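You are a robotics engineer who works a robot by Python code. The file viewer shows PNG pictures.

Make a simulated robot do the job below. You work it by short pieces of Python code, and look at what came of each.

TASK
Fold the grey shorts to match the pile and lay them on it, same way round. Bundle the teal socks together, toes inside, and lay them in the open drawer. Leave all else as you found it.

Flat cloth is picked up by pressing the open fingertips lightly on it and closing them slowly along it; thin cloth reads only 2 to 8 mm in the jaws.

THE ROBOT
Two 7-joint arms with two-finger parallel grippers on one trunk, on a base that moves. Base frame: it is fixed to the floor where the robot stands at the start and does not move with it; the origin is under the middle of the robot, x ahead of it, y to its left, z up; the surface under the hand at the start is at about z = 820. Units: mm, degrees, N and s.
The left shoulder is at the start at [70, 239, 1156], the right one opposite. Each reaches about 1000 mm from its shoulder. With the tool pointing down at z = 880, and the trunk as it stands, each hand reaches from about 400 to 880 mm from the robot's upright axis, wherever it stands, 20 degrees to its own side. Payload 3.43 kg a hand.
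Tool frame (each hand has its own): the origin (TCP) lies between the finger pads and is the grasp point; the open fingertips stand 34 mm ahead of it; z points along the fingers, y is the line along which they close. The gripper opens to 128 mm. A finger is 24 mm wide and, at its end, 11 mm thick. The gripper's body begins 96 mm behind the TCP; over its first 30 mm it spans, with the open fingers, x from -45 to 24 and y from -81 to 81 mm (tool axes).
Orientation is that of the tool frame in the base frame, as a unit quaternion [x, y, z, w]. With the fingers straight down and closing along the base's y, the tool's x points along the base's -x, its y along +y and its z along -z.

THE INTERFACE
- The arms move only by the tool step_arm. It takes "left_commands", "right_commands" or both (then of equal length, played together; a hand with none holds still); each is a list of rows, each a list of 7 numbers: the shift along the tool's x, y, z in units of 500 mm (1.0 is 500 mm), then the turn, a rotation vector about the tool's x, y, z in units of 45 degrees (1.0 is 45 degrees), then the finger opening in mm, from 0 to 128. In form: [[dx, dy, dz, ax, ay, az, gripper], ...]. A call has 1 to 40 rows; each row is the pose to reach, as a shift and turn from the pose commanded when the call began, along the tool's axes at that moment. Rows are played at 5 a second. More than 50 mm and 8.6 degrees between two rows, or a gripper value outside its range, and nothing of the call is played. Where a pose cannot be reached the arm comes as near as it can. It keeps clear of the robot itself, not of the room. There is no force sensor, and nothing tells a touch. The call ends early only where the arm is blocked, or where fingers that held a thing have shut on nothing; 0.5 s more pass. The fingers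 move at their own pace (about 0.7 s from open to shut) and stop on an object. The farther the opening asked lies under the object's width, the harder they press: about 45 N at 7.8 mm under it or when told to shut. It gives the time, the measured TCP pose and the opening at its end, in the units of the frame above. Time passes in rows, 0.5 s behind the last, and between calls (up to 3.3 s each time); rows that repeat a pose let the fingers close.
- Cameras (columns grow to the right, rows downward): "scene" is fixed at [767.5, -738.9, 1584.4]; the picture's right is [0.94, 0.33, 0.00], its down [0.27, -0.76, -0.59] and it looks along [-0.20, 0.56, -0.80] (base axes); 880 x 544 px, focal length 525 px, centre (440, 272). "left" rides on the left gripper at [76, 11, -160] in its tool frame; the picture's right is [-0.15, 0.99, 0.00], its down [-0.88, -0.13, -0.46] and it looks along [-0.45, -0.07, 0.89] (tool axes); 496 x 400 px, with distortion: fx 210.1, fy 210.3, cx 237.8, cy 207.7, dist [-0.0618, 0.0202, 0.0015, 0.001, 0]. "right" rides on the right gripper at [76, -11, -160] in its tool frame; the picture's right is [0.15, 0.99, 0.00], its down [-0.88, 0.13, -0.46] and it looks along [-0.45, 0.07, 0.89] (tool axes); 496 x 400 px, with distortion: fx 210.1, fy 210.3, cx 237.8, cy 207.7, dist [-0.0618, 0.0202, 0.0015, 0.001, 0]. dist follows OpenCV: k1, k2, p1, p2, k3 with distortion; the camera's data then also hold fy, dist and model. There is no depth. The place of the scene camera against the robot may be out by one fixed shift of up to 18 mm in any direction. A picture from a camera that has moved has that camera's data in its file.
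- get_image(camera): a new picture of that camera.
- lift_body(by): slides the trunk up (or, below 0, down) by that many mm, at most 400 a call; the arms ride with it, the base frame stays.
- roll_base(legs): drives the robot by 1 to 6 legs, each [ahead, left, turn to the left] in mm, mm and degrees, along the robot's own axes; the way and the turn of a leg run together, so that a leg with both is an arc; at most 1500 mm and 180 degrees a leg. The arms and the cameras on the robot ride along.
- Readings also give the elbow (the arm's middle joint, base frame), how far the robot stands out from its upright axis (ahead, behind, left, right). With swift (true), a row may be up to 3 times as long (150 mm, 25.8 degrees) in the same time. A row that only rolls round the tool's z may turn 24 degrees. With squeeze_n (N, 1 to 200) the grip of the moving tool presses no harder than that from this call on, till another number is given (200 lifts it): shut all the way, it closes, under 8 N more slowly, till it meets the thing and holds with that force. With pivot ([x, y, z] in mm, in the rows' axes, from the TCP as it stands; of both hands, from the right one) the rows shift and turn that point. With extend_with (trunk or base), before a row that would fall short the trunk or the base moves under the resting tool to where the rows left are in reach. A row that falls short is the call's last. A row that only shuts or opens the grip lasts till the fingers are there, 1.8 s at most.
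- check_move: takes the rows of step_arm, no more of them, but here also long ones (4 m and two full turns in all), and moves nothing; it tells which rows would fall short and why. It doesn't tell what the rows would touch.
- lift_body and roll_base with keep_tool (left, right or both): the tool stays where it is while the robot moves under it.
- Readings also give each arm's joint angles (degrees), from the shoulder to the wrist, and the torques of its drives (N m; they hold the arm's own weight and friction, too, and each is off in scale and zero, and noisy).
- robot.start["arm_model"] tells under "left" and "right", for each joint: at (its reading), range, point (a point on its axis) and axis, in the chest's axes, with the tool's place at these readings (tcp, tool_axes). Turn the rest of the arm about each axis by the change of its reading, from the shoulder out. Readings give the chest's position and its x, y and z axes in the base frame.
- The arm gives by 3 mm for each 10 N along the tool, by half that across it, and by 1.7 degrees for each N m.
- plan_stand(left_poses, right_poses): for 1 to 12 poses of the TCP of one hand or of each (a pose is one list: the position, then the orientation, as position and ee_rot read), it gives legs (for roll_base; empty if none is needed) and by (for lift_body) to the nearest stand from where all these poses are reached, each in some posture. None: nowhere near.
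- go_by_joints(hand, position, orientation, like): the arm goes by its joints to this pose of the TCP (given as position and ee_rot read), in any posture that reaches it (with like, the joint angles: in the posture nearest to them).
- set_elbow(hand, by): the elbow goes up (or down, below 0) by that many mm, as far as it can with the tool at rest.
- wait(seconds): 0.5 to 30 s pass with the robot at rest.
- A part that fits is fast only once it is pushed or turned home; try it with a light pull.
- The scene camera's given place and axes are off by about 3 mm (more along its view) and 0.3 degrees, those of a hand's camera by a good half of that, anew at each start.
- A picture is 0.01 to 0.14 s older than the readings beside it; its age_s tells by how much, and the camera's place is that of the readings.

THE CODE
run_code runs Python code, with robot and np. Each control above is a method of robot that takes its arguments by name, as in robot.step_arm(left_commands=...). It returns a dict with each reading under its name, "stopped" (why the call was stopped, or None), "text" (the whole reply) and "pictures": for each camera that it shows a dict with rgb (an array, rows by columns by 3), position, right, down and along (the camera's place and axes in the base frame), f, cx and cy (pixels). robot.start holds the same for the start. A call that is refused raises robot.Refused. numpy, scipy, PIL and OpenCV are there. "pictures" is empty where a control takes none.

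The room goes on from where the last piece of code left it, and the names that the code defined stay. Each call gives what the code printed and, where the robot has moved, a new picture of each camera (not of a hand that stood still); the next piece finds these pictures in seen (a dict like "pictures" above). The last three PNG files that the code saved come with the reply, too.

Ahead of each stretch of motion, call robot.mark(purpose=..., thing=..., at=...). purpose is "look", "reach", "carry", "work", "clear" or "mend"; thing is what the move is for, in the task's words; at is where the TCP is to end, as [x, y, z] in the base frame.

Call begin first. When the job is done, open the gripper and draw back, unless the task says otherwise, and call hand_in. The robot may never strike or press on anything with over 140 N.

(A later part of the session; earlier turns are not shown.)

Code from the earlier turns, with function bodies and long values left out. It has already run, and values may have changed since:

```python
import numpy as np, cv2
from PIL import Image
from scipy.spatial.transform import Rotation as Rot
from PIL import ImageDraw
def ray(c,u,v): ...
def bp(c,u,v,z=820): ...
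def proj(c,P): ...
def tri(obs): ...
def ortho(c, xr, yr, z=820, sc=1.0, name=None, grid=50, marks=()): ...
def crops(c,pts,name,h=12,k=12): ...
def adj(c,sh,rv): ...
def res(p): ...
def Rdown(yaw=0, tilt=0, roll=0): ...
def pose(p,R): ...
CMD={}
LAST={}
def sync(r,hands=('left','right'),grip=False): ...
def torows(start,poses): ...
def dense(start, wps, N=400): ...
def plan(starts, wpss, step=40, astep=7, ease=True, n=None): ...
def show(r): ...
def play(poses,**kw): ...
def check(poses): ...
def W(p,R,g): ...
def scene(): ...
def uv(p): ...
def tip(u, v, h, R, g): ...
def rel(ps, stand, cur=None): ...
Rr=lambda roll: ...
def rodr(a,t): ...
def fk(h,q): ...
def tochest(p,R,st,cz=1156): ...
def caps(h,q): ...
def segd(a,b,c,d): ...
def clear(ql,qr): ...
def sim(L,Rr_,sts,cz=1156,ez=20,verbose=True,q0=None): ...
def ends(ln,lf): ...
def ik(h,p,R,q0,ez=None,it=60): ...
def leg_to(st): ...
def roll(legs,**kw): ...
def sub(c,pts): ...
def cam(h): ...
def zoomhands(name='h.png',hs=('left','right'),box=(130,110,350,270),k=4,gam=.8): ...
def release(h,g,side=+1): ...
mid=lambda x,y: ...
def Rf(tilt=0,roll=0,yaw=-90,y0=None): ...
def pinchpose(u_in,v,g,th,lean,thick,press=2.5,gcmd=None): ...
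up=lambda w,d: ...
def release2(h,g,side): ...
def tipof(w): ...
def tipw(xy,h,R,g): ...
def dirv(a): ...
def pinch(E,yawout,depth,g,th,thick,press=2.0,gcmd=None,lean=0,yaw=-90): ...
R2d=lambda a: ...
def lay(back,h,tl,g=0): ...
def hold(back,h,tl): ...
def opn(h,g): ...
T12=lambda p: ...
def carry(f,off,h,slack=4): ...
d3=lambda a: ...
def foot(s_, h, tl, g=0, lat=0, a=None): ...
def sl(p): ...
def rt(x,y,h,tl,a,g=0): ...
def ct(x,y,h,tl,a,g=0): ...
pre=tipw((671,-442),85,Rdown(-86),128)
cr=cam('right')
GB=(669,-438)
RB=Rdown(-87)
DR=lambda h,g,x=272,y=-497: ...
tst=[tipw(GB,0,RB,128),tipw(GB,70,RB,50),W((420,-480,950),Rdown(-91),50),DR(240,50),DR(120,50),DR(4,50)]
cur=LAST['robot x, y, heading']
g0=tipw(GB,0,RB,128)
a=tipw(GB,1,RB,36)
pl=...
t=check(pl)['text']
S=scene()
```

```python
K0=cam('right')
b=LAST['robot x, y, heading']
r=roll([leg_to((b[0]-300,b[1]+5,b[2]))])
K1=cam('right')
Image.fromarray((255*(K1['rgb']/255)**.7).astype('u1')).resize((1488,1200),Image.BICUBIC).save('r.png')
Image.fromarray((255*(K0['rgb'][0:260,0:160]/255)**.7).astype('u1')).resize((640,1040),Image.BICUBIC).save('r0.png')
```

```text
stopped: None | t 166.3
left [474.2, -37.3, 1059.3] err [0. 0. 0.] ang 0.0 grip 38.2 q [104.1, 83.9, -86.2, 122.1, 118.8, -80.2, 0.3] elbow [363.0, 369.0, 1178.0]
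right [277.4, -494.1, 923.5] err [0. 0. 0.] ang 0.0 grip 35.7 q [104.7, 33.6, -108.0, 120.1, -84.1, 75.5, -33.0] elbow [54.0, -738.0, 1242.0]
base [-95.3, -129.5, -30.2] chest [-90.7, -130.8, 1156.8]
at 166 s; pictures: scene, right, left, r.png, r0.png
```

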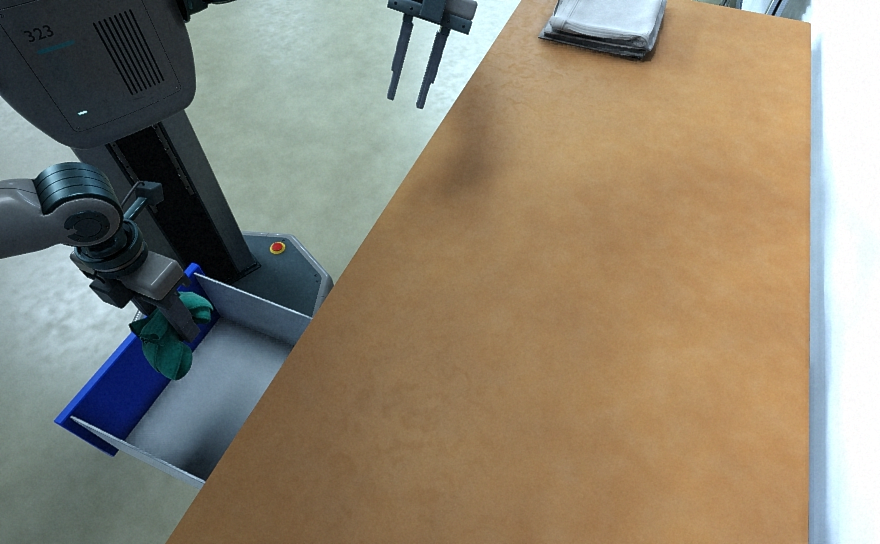

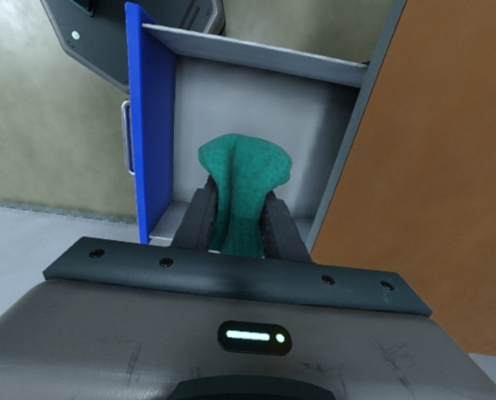

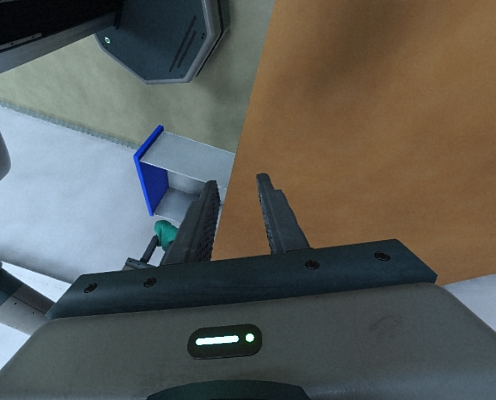

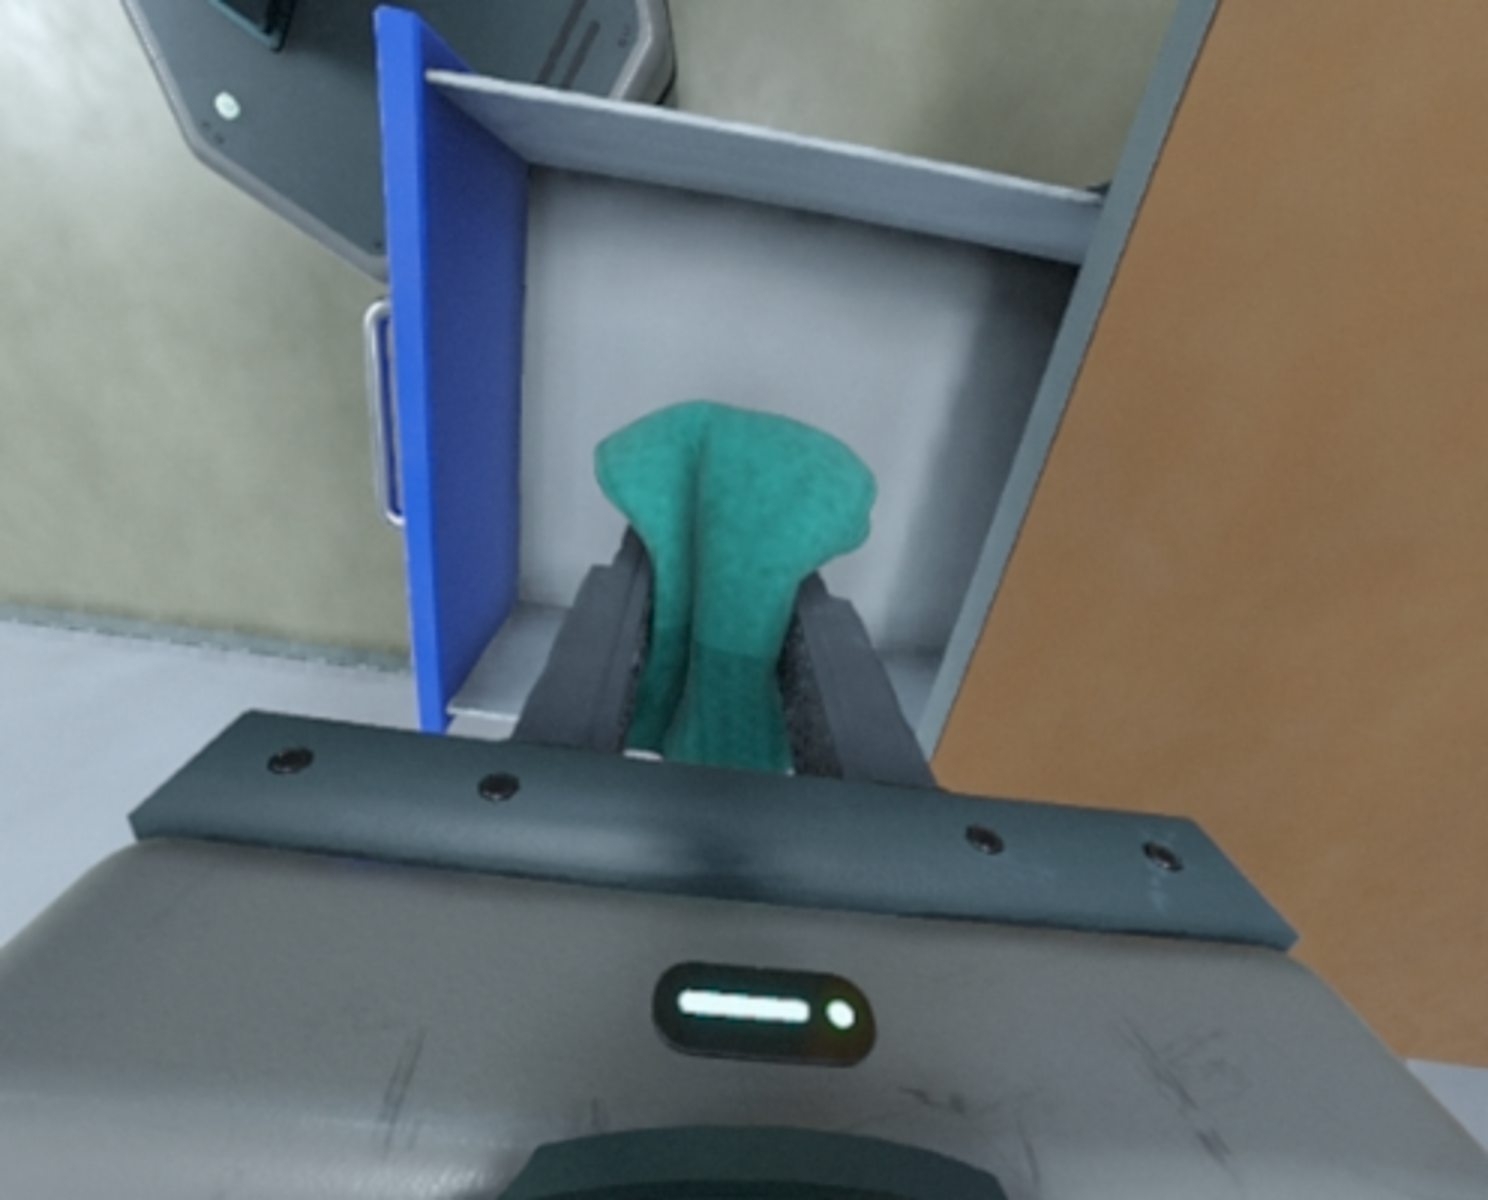

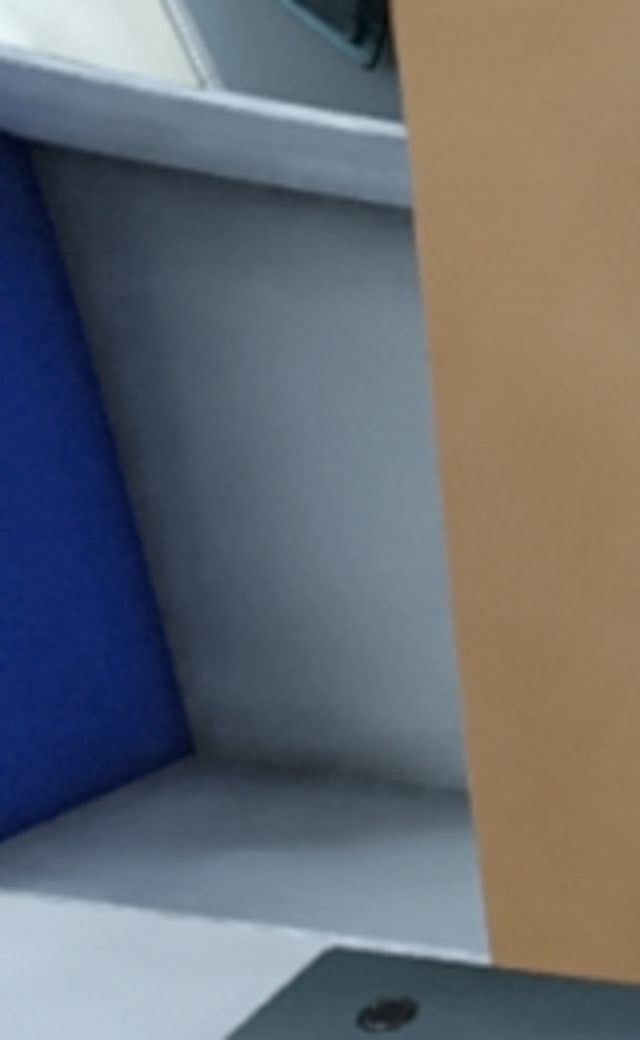

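```python
try:
    print(tri([(K1,176,54.5),(scene(),219,318)]))
    print(tri([(K1,172,200.5),(K0,48,187.5),(scene(),126,440)]))
except Exception as e:
    print('err',e)
print(CMD['right'])
from PIL import Image
r=robot.get_image(camera='right'); s=robot.get_image(camera='scene'); l=robot.get_image(camera='left')
Image.fromarray(r['pictures']['right']['rgb']).resize((992,800),Image.LANCZOS).save('r.png')
Image.fromarray(s['pictures']['scene']['rgb']).resize((1760,1088),Image.LANCZOS).save('s.png')
Image.fromarray(l['pictures']['left']['rgb']).resize((992,800),Image.LANCZOS).save('l.png')
```

```text
(array([ 145.86, -347.82,  622.03]), [np.float64(3.237997348399811), np.float64(3.2379973483998223)])
(array([ 138.63, -631.99,  643.1 ]), [np.float64(5.2352736180915524), np.float64(0.2754229501426874), np.float64(4.999027654044796)])
(array([ 277.4, -494.1,  923.5]), Rotation.from_matrix(array([[ 0.06,  1.  , -0.  ],
                            [ 1.  , -0.06,  0.  ],
                            [ 0.  , -0.  , -1.  ]])), np.float64(36.0))
at 166 s; pictures: r.png, s.png, l.png
```

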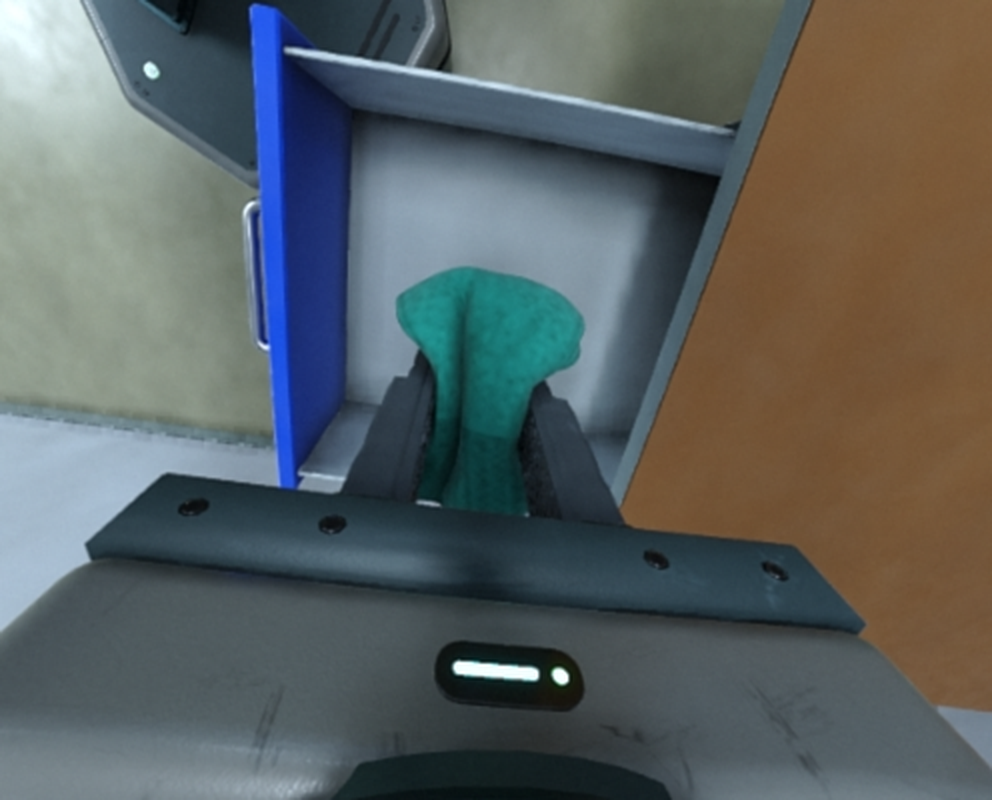

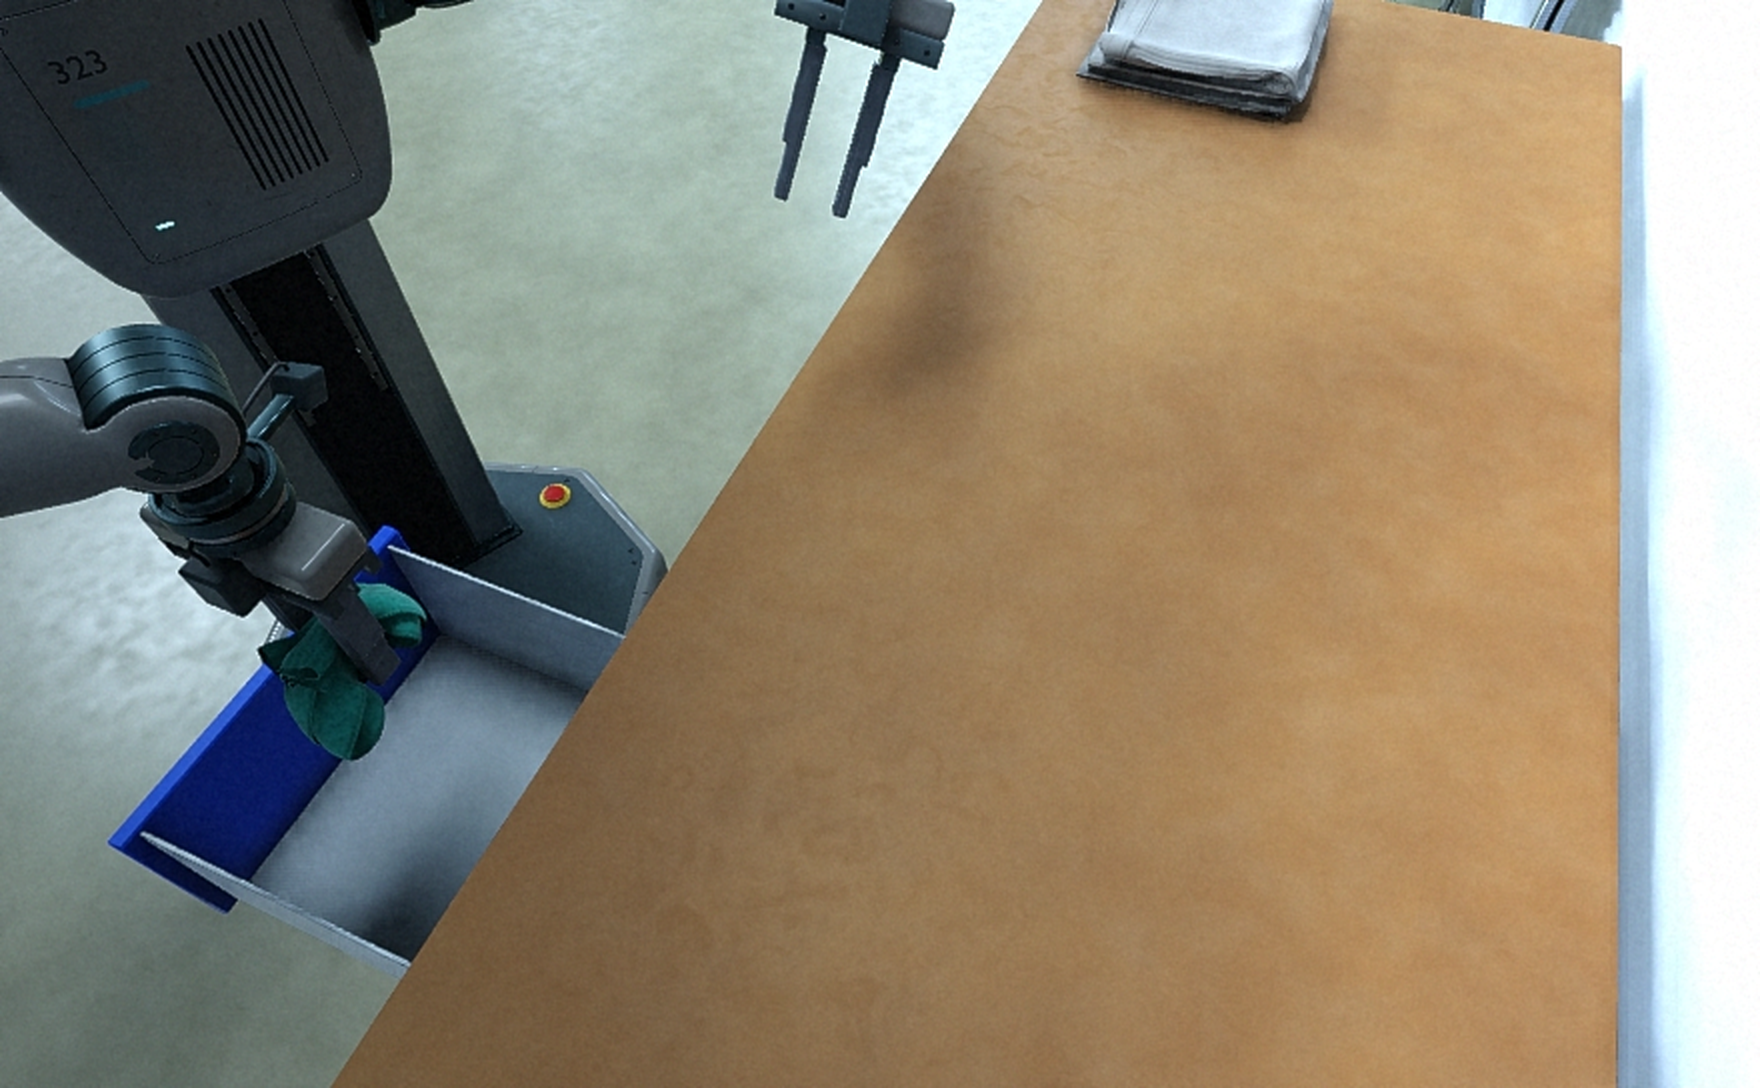

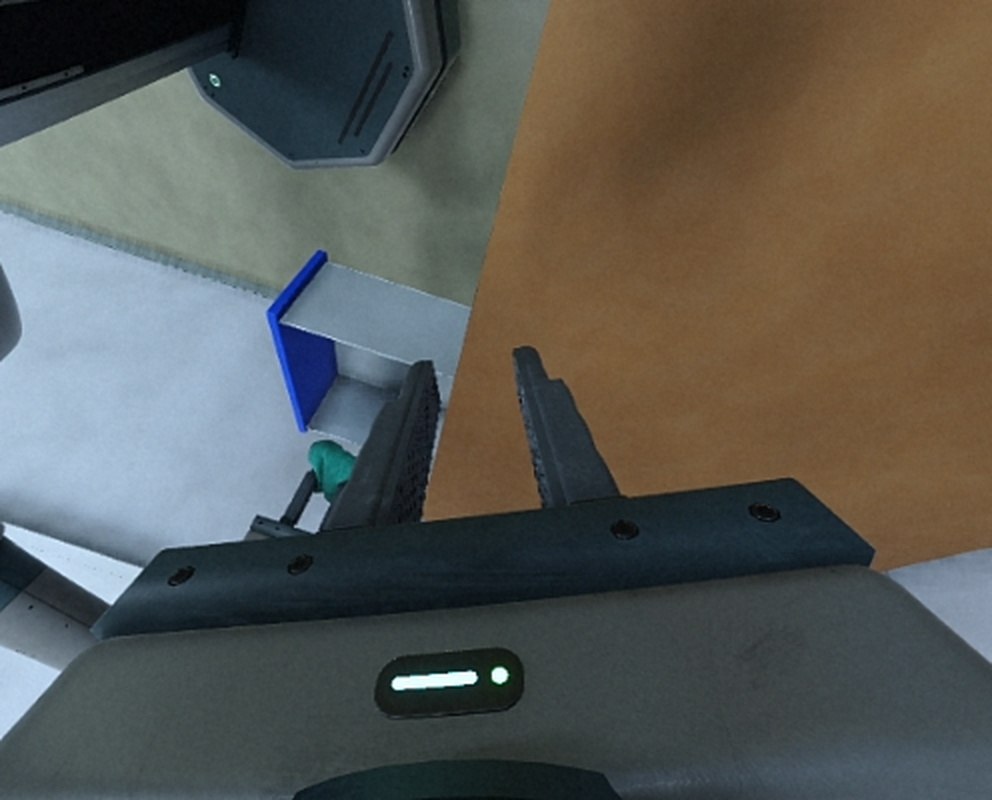

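```python
Kr=r['pictures']['right']; Kl=l['pictures']['left']; Ks=scene()
print(Kr.keys(), K1.keys())
def crop(c,u,v,hw=25,k=12):
    a=Image.fromarray(c['rgb']).crop((u-hw,v-hw,u+hw,v+hw)).resize((2*hw*k,2*hw*k),Image.BICUBIC)
    from PIL import ImageOps
    a=ImageOps.autocontrast(a)
    D=ImageDraw.Draw(a)
    for i in range(0,2*hw,5):
        D.line([((i+.5)*k,0),((i+.5)*k,8)],fill=(255,255,0)); D.text(((i+.5)*k,8),str(u-hw+i),fill=(255,255,0))
        D.line([(0,(i+.5)*k),(8,(i+.5)*k)],fill=(255,255,0)); D.text((8,(i+.5)*k),str(v-hw+i),fill=(255,255,0))
    return a
ims=[crop(Kr,176,55),crop(Kr,172,200),crop(Kl,169,188),crop(Ks,219,318),crop(Ks,126,440),crop(K0,48,187)]
M=Image.new('RGB',(1800,1200))
for i,a in enumerate(ims): M.paste(a,((i%3)*600,(i//3)*600))
M.save('m.png')
```

```text
dict_keys(['position', 'right', 'down', 'along', 'f', 'cx', 'cy', 'fy', 'dist', 'model', 'age_s', 'rgb']) dict_keys(['position', 'right', 'down', 'along', 'f', 'cx', 'cy', 'fy', 'dist', 'model', 'age_s', 'rgb'])
at 166 s; pictures: m.png
```

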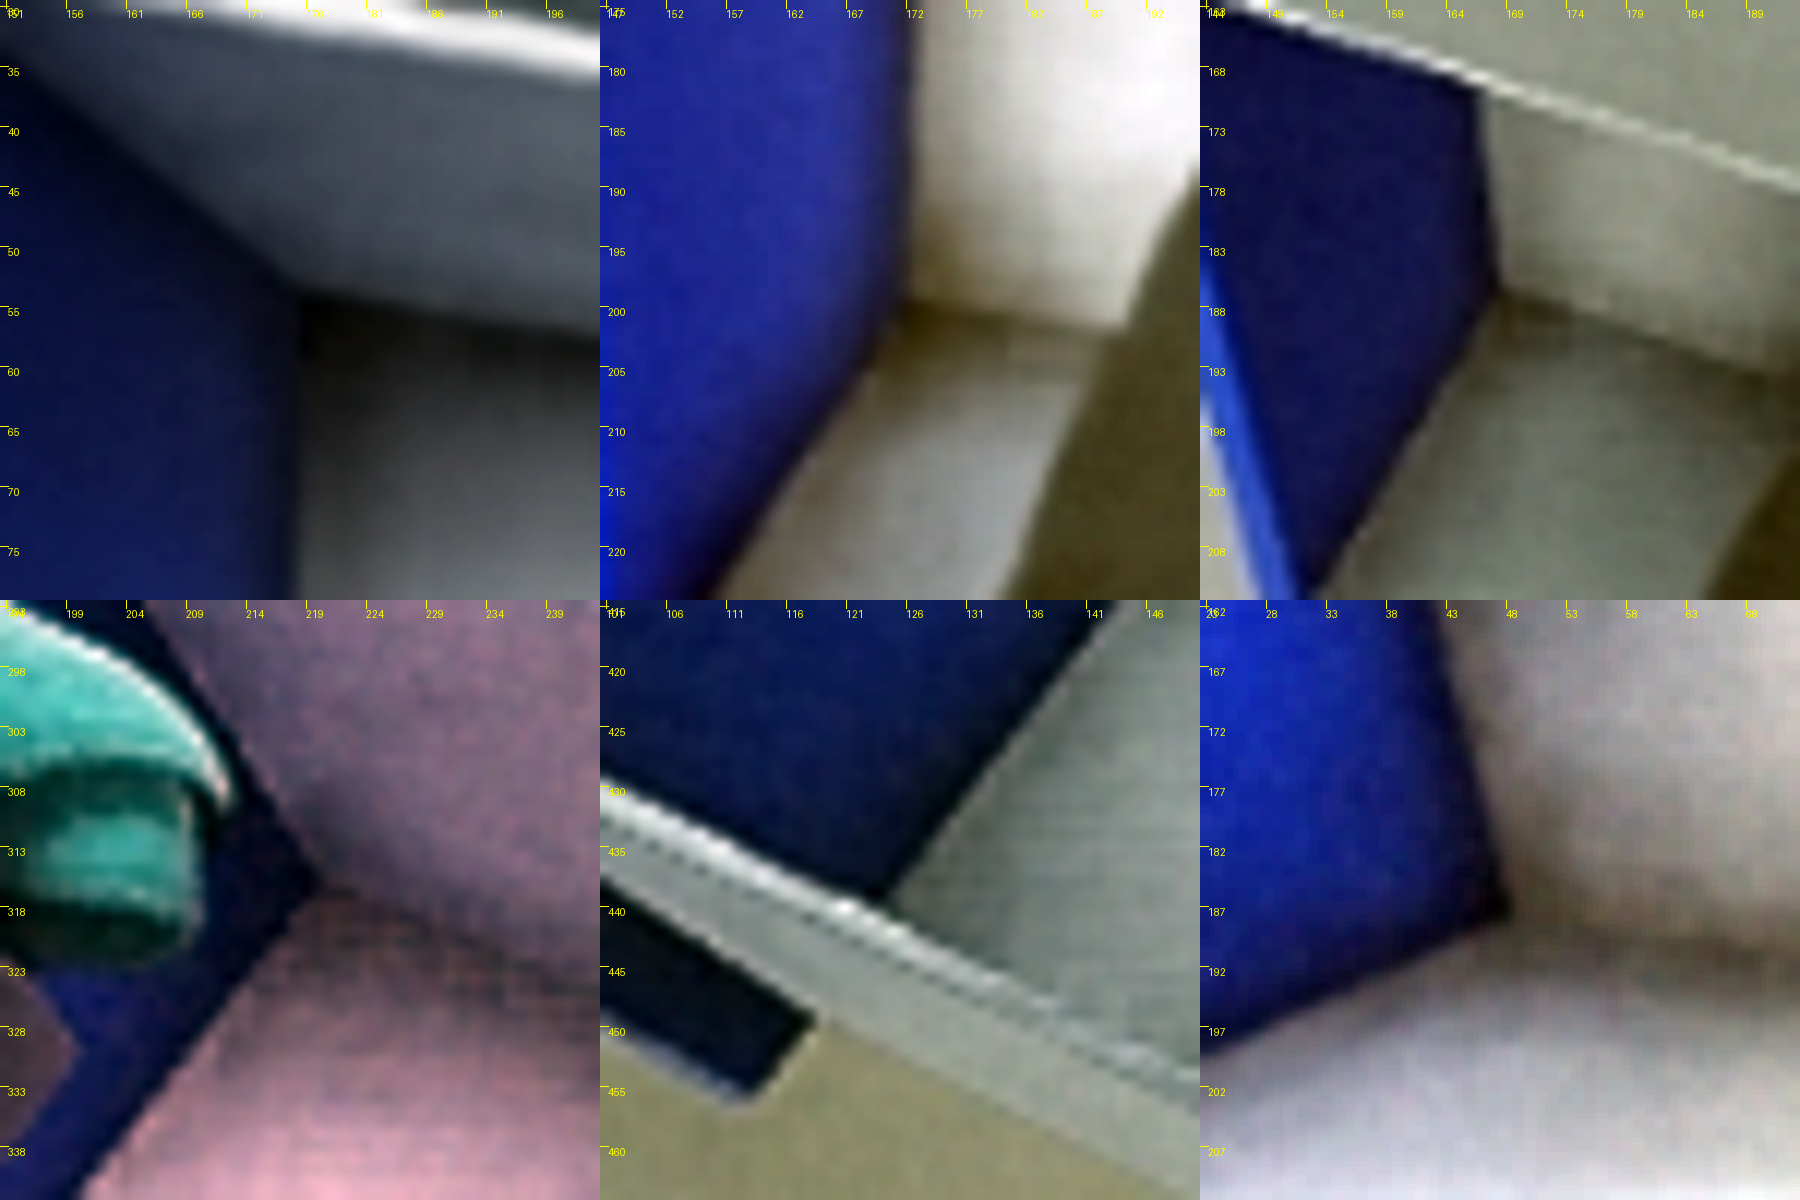

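```python
print(tri([(Kr,175.5,54),(Ks,220,316.3)]))
print(tri([(Kr,172,199.7),(K0,48.5,187.7),(Kl,168.5,186.5)]))
print(tri([(Kr,172,199.7),(Kl,168.5,186.5)]))
print(tri([(Kr,172,199.7),(K0,48.5,187.7)]))
pl=plan(CMD,{'right':[DR(120,36,y=-490),DR(6,36,y=-490)]},step=35)
print(len(pl['right'])); print(check(pl)['text'])
print(LAST['text'] if 'text' in LAST else LAST.keys())
```

```text
(array([ 146.65, -346.2 ,  625.1 ]), [np.float64(1.597245188405546), np.float64(1.5972451884053522)])
(array([ 131.92, -636.77,  635.08]), [np.float64(0.754557582638032), np.float64(0.7459469885353581), np.float64(0.204482904799417)])
(array([ 131.42, -638.1 ,  634.09]), [np.float64(0.0792897021931495), np.float64(0.0792897021931227)])
(array([ 131.72, -636.83,  634.95]), [np.float64(0.7414148664161602), np.float64(0.7414148664163633)])
9
every row is in reach
clock: 166.3
left_position: [474.2, -37.3, 1059.3]
left_ee_rot: [0.556, 0.791, -0.246, 0.076]
left_gripper_width: 38.2
left_joint angles: [104.1, 83.9, -86.2, 122.1, 118.8, -80.2, 0.3]
left_joint torques: [9.67, -3.95, 9.42, -1.72, 0.54, 0.43, 0.02]
left_elbow: [363.0, 369.0, 1178.0]
right_position: [277.4, -494.1, 923.5]
right_ee_rot: [0.728, 0.686, 0.0, -0.002]
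right_gripper_width: 35.7
right_joint angles: [104.7, 33.6, -108.0, 120.1, -84.1, 75.5, -33.0]
right_joint torques: [24.17, -2.39, 9.86, -0.65, 0.16, 0.04, -0.03]
right_elbow: [54.0, -738.0, 1242.0]
trunk travel left (down, up): [-637.0, 303.0]
robot x, y, heading: [-95.3, -129.5, -30.2]
stands out: [570.0, 300.0, 740.0, 530.0]
chest position: [-90.7, -130.8, 1156.8]
chest axes: [[0.8643, -0.5029, -0.0036], [0.5029, 0.8643, -0.0014], [0.0038, -0.0007, 1.0]]
at 166 s; pictures: scene
```

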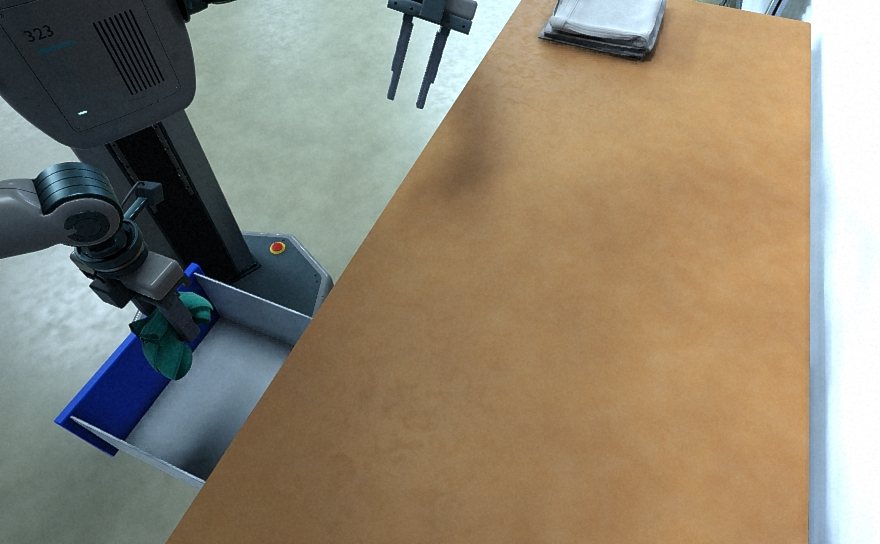

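```python
robot.mark(purpose='carry',thing='teal socks',at=[274,-483,674])
pl=plan(CMD,{'right':[DR(140,36,x=275,y=-486),DR(9,36,x=274,y=-483)]},step=32)
r=play(pl)
K2=cam('right')
Image.fromarray(K2['rgb']).resize((992,800),Image.LANCZOS).save('r.png')
Image.fromarray(scene()['rgb']).crop((20,220,340,500)).resize((1280,1120),Image.LANCZOS).save('s.png')
```

```text
stopped: None | t 169.0
left [473.6, -37.3, 1059.7] err [-0.6  0.   0.4] ang 0.2 grip 38.2 q [104.9, 83.9, -87.1, 122.2, 118.9, -80.1, 0.3] elbow [363.0, 369.0, 1179.0]
right [273.9, -483.2, 674.3] err [-0.1 -0.2  0.3] ang 0.3 grip 35.7 q [81.3, 27.3, -119.5, 108.7, -110.1, 61.6, -28.2] elbow [93.0, -715.0, 1082.0]
base [-95.3, -129.5, -30.2] chest [-91.0, -130.7, 1157.1]
at 169 s; pictures: scene, right, r.png, s.png
```

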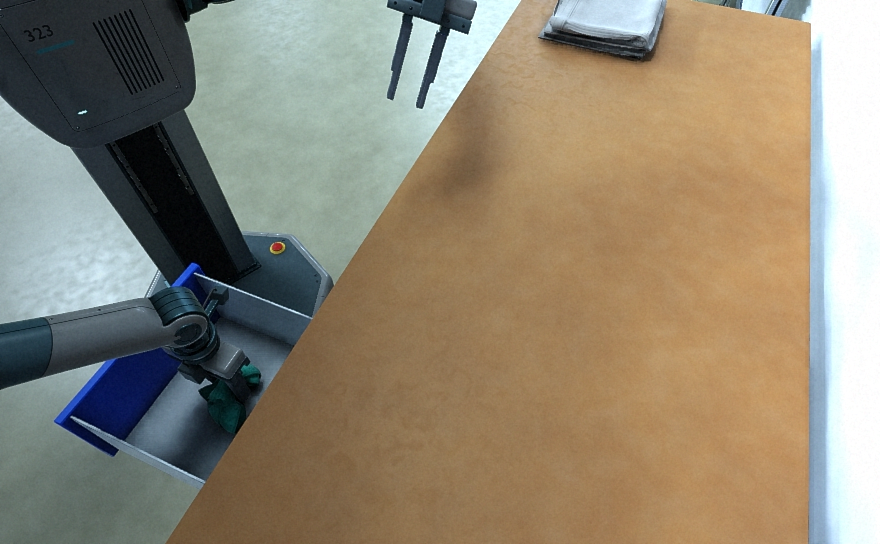

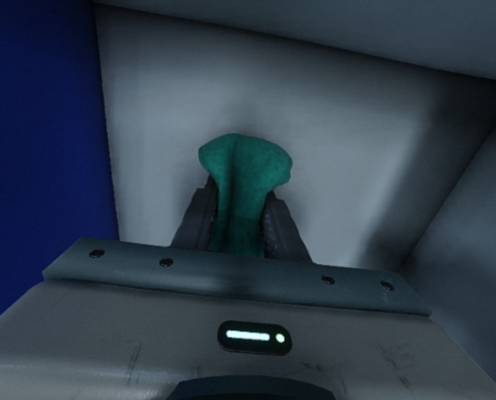

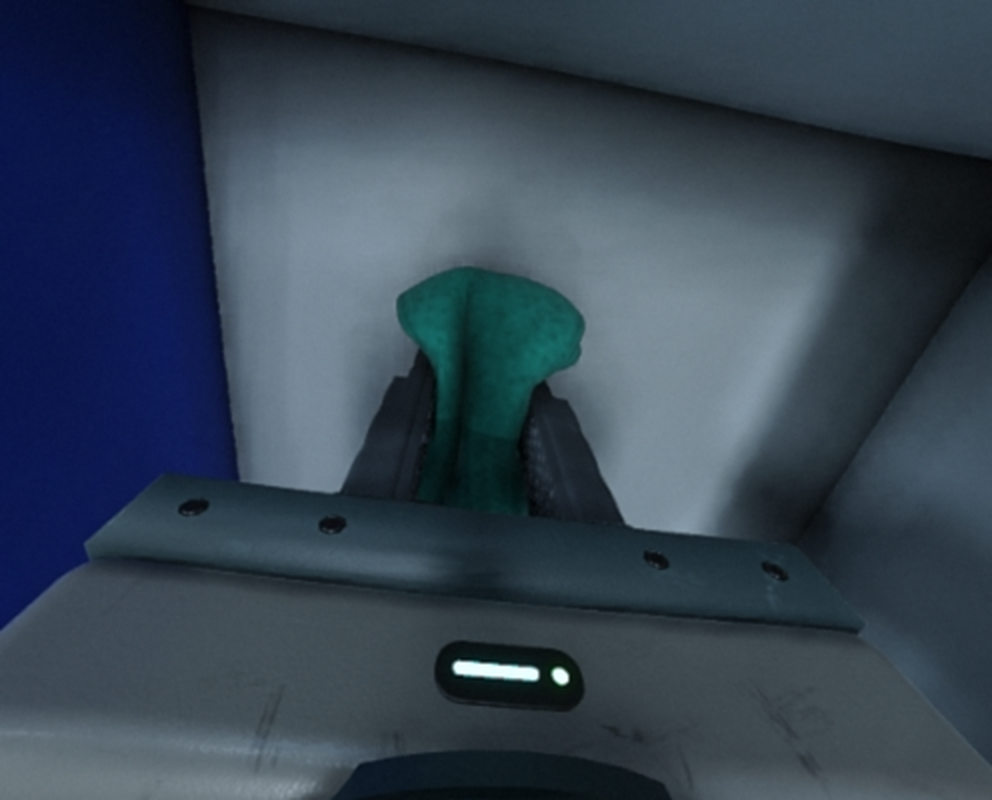

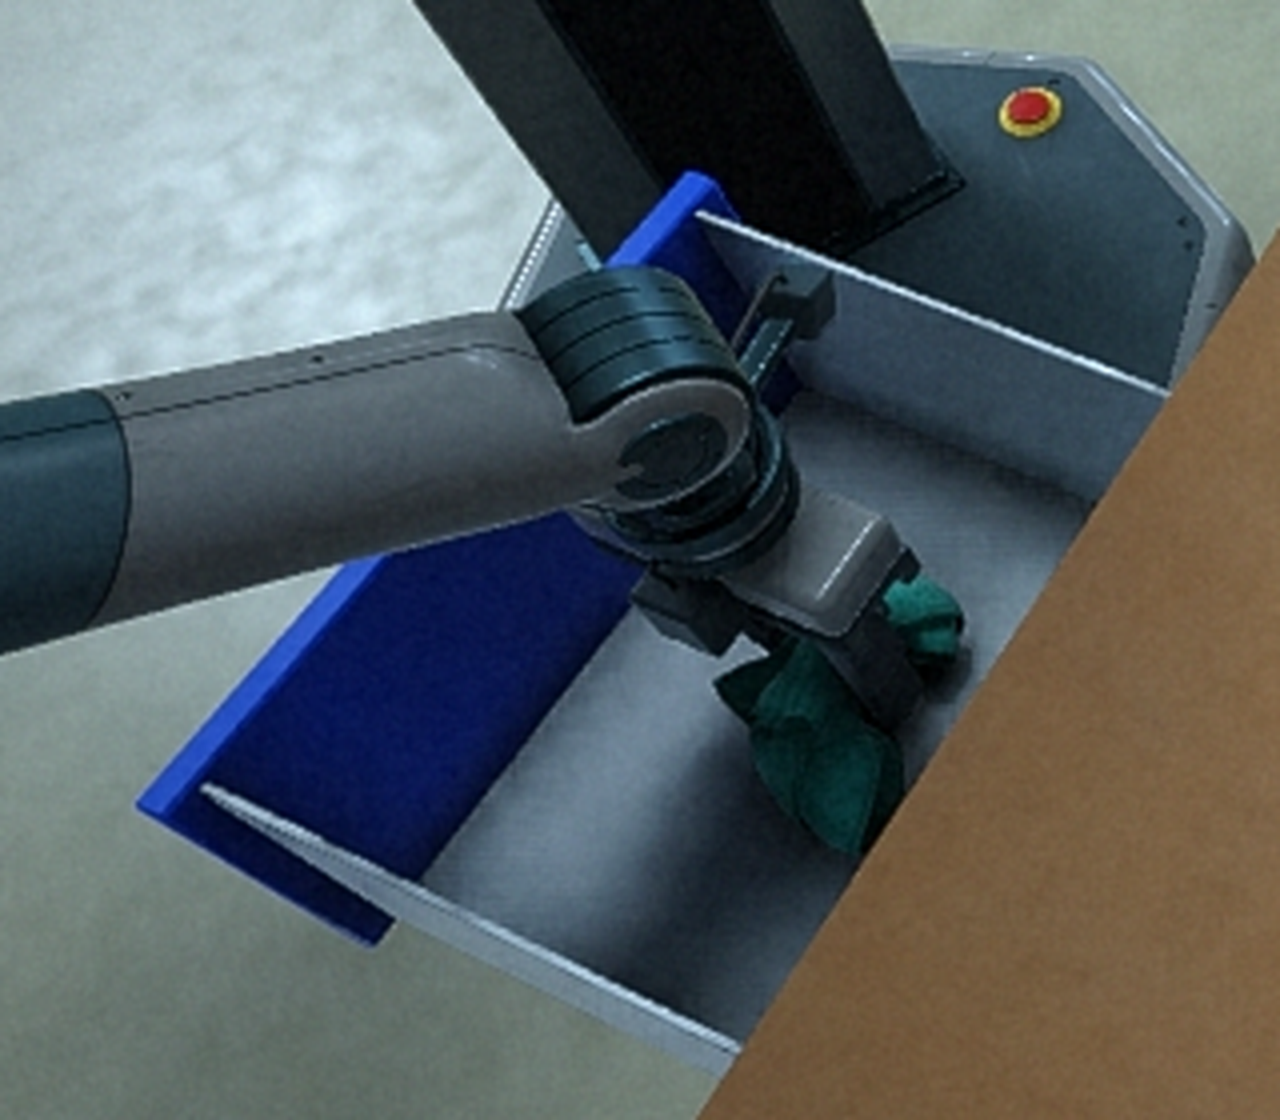

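```python
print(tri([(K2,94.5,3),(Kr,175.5,54)]))
print(tri([(K2,94.5,3),(Kr,175.5,54),(Ks,220,316.3)]))
for z in (620,625,630,635,640):
    print(z,[np.round(bp(K2,u,v,z)[:2]) for u,v in [(94.5,3),(119,238),(300,42),(490,79),(405,259),(490,130)]],[np.round(bp(Kr,u,v,z)[:2]) for u,v in [(175.5,54),(172,199.7),(360,87)]])
```

```text
(array([ 146.34, -344.13,  620.61]), [np.float64(0.017992921224754068), np.float64(0.017992921224721334)])
(array([ 146.6 , -345.5 ,  623.49]), [np.float64(1.3677024891644431), np.float64(1.01631686000229), np.float64(2.2754255512926593)])
620 [array([ 146., -344.]), array([ 129., -572.]), array([ 314., -356.]), array([ 491., -366.]), array([ 508., -573.]), array([ 519., -407.])] [array([ 146., -344.]), array([ 127., -645.]), array([ 506., -366.])]
625 [array([ 149., -345.]), array([ 133., -568.]), array([ 313., -357.]), array([ 485., -367.]), array([ 503., -570.]), array([ 513., -407.])] [array([ 148., -345.]), array([ 129., -643.]), array([ 503., -366.])]
630 [array([ 152., -347.]), array([ 136., -565.]), array([ 312., -358.]), array([ 480., -368.]), array([ 497., -566.]), array([ 508., -407.])] [array([ 149., -346.]), array([ 130., -640.]), array([ 501., -367.])]
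635 [array([ 154., -348.]), array([ 139., -561.]), array([ 311., -359.]), array([ 475., -369.]), array([ 491., -562.]), array([ 502., -407.])] [array([ 150., -346.]), array([ 132., -638.]), array([ 498., -368.])]
640 [array([ 157., -350.]), array([ 142., -557.]), array([ 310., -361.]), array([ 470., -370.]), array([ 486., -558.]), array([ 496., -407.])] [array([ 152., -347.]), array([ 133., -635.]), array([ 496., -368.])]
at 169 s; pictures: none, as the robot has not moved
```

```python
robot.mark(purpose='carry',thing='teal socks',at=[274,-483,663])
R=CMD['right'][1]
def P(z,g,x=274,y=-483): return (np.array([x,y,z],float),R,g)
poses=[P(669,36),P(664.5,36),P(663.3,42),P(663.0,52),P(662.7,64),P(662.4,76),P(662.7,88),P(663,100),P(663.3,110),P(663.6,118)]
r=play({'right':poses})
K3=cam('right')
Image.fromarray(K3['rgb']).resize((992,800),Image.LANCZOS).save('r.png')
Image.fromarray(scene()['rgb']).crop((120,300,320,480)).resize((1200,1080),Image.LANCZOS).save('s.png')
```

```text
stopped: stopped in row 7 (right hand): the arm was blocked; the commanded pose is now the measured one | t 170.8
left [473.7, -37.4, 1059.6] err [-0.5 -0.1  0.3] ang 0.0 grip 38.2 q [104.9, 83.9, -87.1, 122.1, 118.9, -80.1, 0.3] elbow [363.0, 369.0, 1179.0]
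right [275.6, -483.6, 668.7] err [ 1.6 -0.6  5.1] ang 0.1 grip 88.0 q [80.6, 27.2, -119.4, 107.9, -110.6, 61.4, -28.4] elbow [93.0, -714.0, 1077.0]
base [-95.3, -129.5, -30.2] chest [-91.2, -130.4, 1156.9]
clock: 170.8
left_position: [473.7, -37.4, 1059.6]
left_ee_rot: [0.556, 0.791, -0.246, 0.076]
left_gripper_width: 38.2
left_joint angles: [104.9, 83.9, -87.1, 122.1, 118.9, -80.1, 0.3]
left_joint torques: [10.2, -3.81, 9.86, -1.78, 0.63, 0.38, 0.04]
left_elbow: [363.0, 369.0, 1179.0]
right_position: [275.6, -483.6, 668.7]
right_ee_rot: [0.728, 0.686, 0.0, 0.0]
right_gripper_width: 88.0
right_joint angles: [80.6, 27.2, -119.4, 107.9, -110.6, 61.4, -28.4]
right_joint torques: [24.4, 0.53, 8.4, 2.24, -0.03, -0.03, -0.15]
right_elbow: [93.0, -714.0, 1077.0]
right joints allow a turn about the tool's z of: [240.0, -150.0]
trunk travel left (down, up): [-638.0, 302.0]
robot x, y, heading: [-95.3, -129.5, -30.2]
stands out: [570.0, 300.0, 740.0, 490.0]
chest position: [-91.2, -130.4, 1156.9]
chest axes: [[0.8643, -0.5029, -0.0031], [0.5029, 0.8643, -0.0014], [0.0034, -0.0004, 1.0]]
stopped in row 7 (right hand): the arm was blocked; the commanded pose is now the measured one
at 171 s; pictures: scene, right, r.png, s.png
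```

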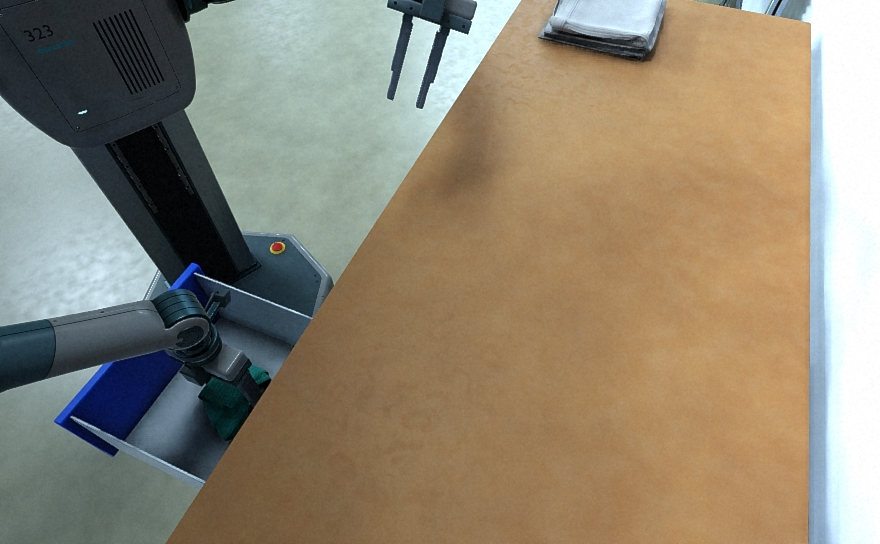

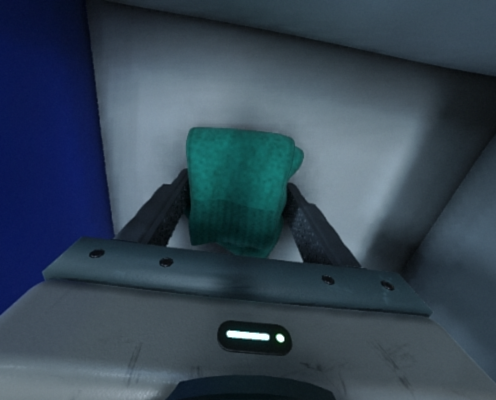

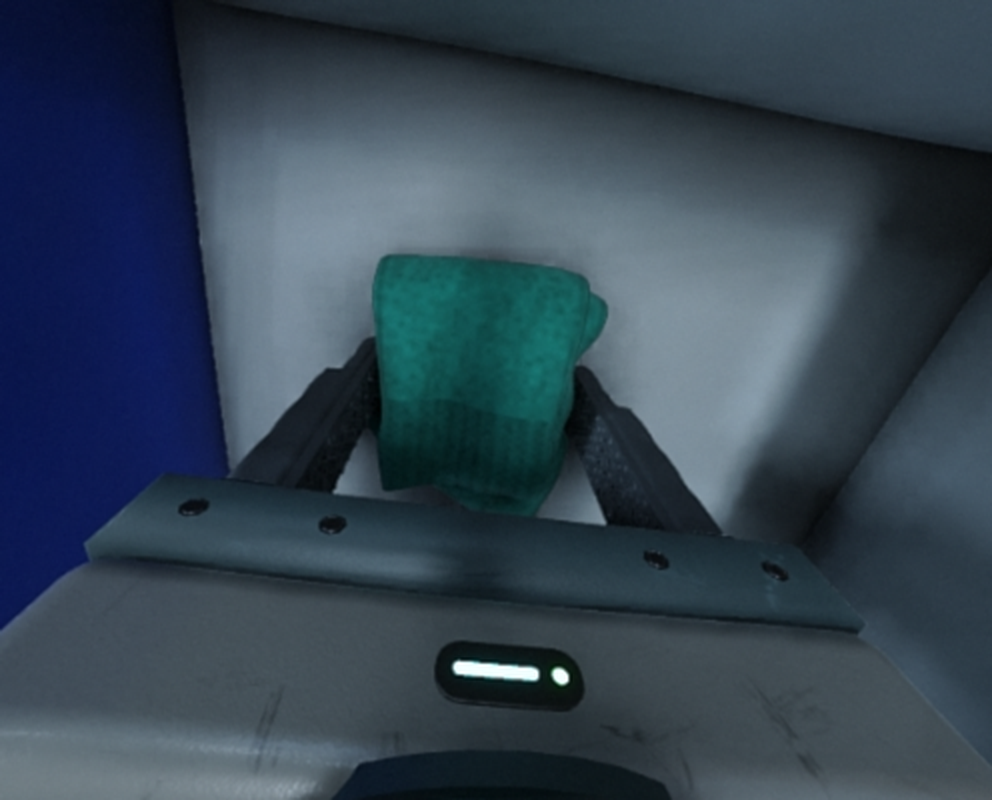

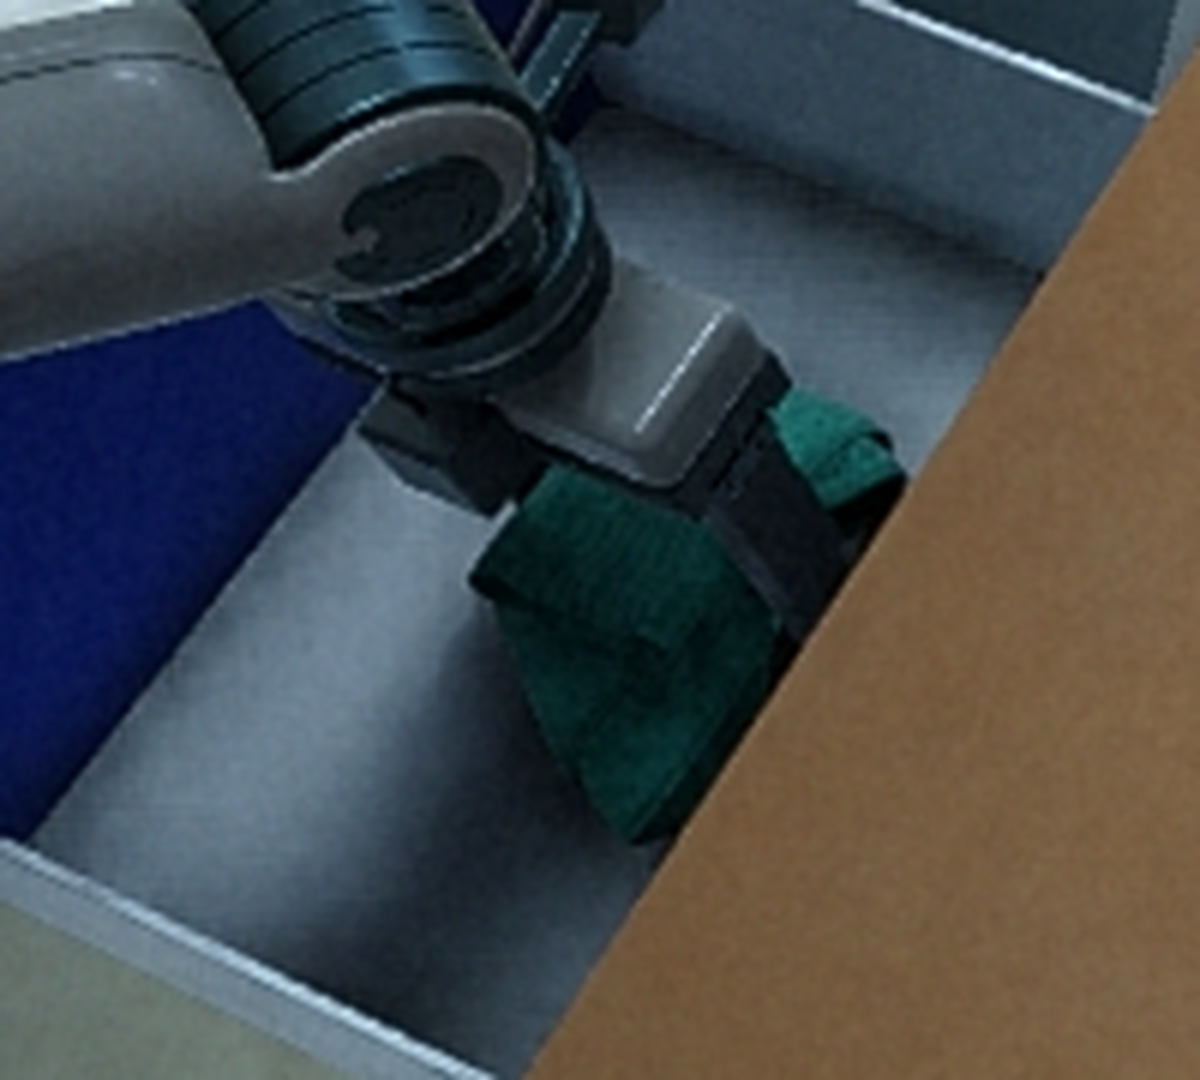

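```python
CMD['right']=(np.array(r['right_position'],float),Rot.from_quat(r['right_ee_rot']),88.0)
robot.mark(purpose='clear',thing='teal socks',at=[270,-490,930])
R=CMD['right'][1]
def P(z,g,x=275.6,y=-483.6): return (np.array([x,y,z],float),R,g)
poses=[P(670.5,100),P(672,113),P(673.5,124),P(678,126),P(690,126),P(710,126),P(738,126),P(772,126),P(810,126,275,-484),P(848,126,274,-486),P(884,126,272,-488),P(914,126,271,-489.5),P(930,126,270,-490)]
print(check({'right':poses})['text'].split('\n')[0])
r=play({'right':poses})
K4=cam('right')
Image.fromarray(K4['rgb']).crop((140,60,360,240)).resize((1100,900),Image.LANCZOS).save('r.png')
Image.fromarray(scene()['rgb']).crop((120,300,320,480)).resize((1200,1080),Image.LANCZOS).save('s.png')
```

```text
every row is in reach
stopped: None | t 174.0
left [473.6, -37.4, 1059.7] err [-0.6 -0.1  0.4] ang 0.0 grip 38.2 q [104.9, 83.9, -87.2, 122.2, 118.9, -80.1, 0.3] elbow [363.0, 369.0, 1179.0]
right [271.0, -489.2, 930.1] err [1.  0.8 0.1] ang 0.3 grip 123.9 q [105.0, 33.7, -107.2, 121.4, -83.7, 76.2, -31.7] elbow [53.0, -738.0, 1245.0]
base [-95.3, -129.5, -30.2] chest [-91.2, -130.7, 1157.3]
at 174 s; pictures: scene, right, r.png, s.png
```

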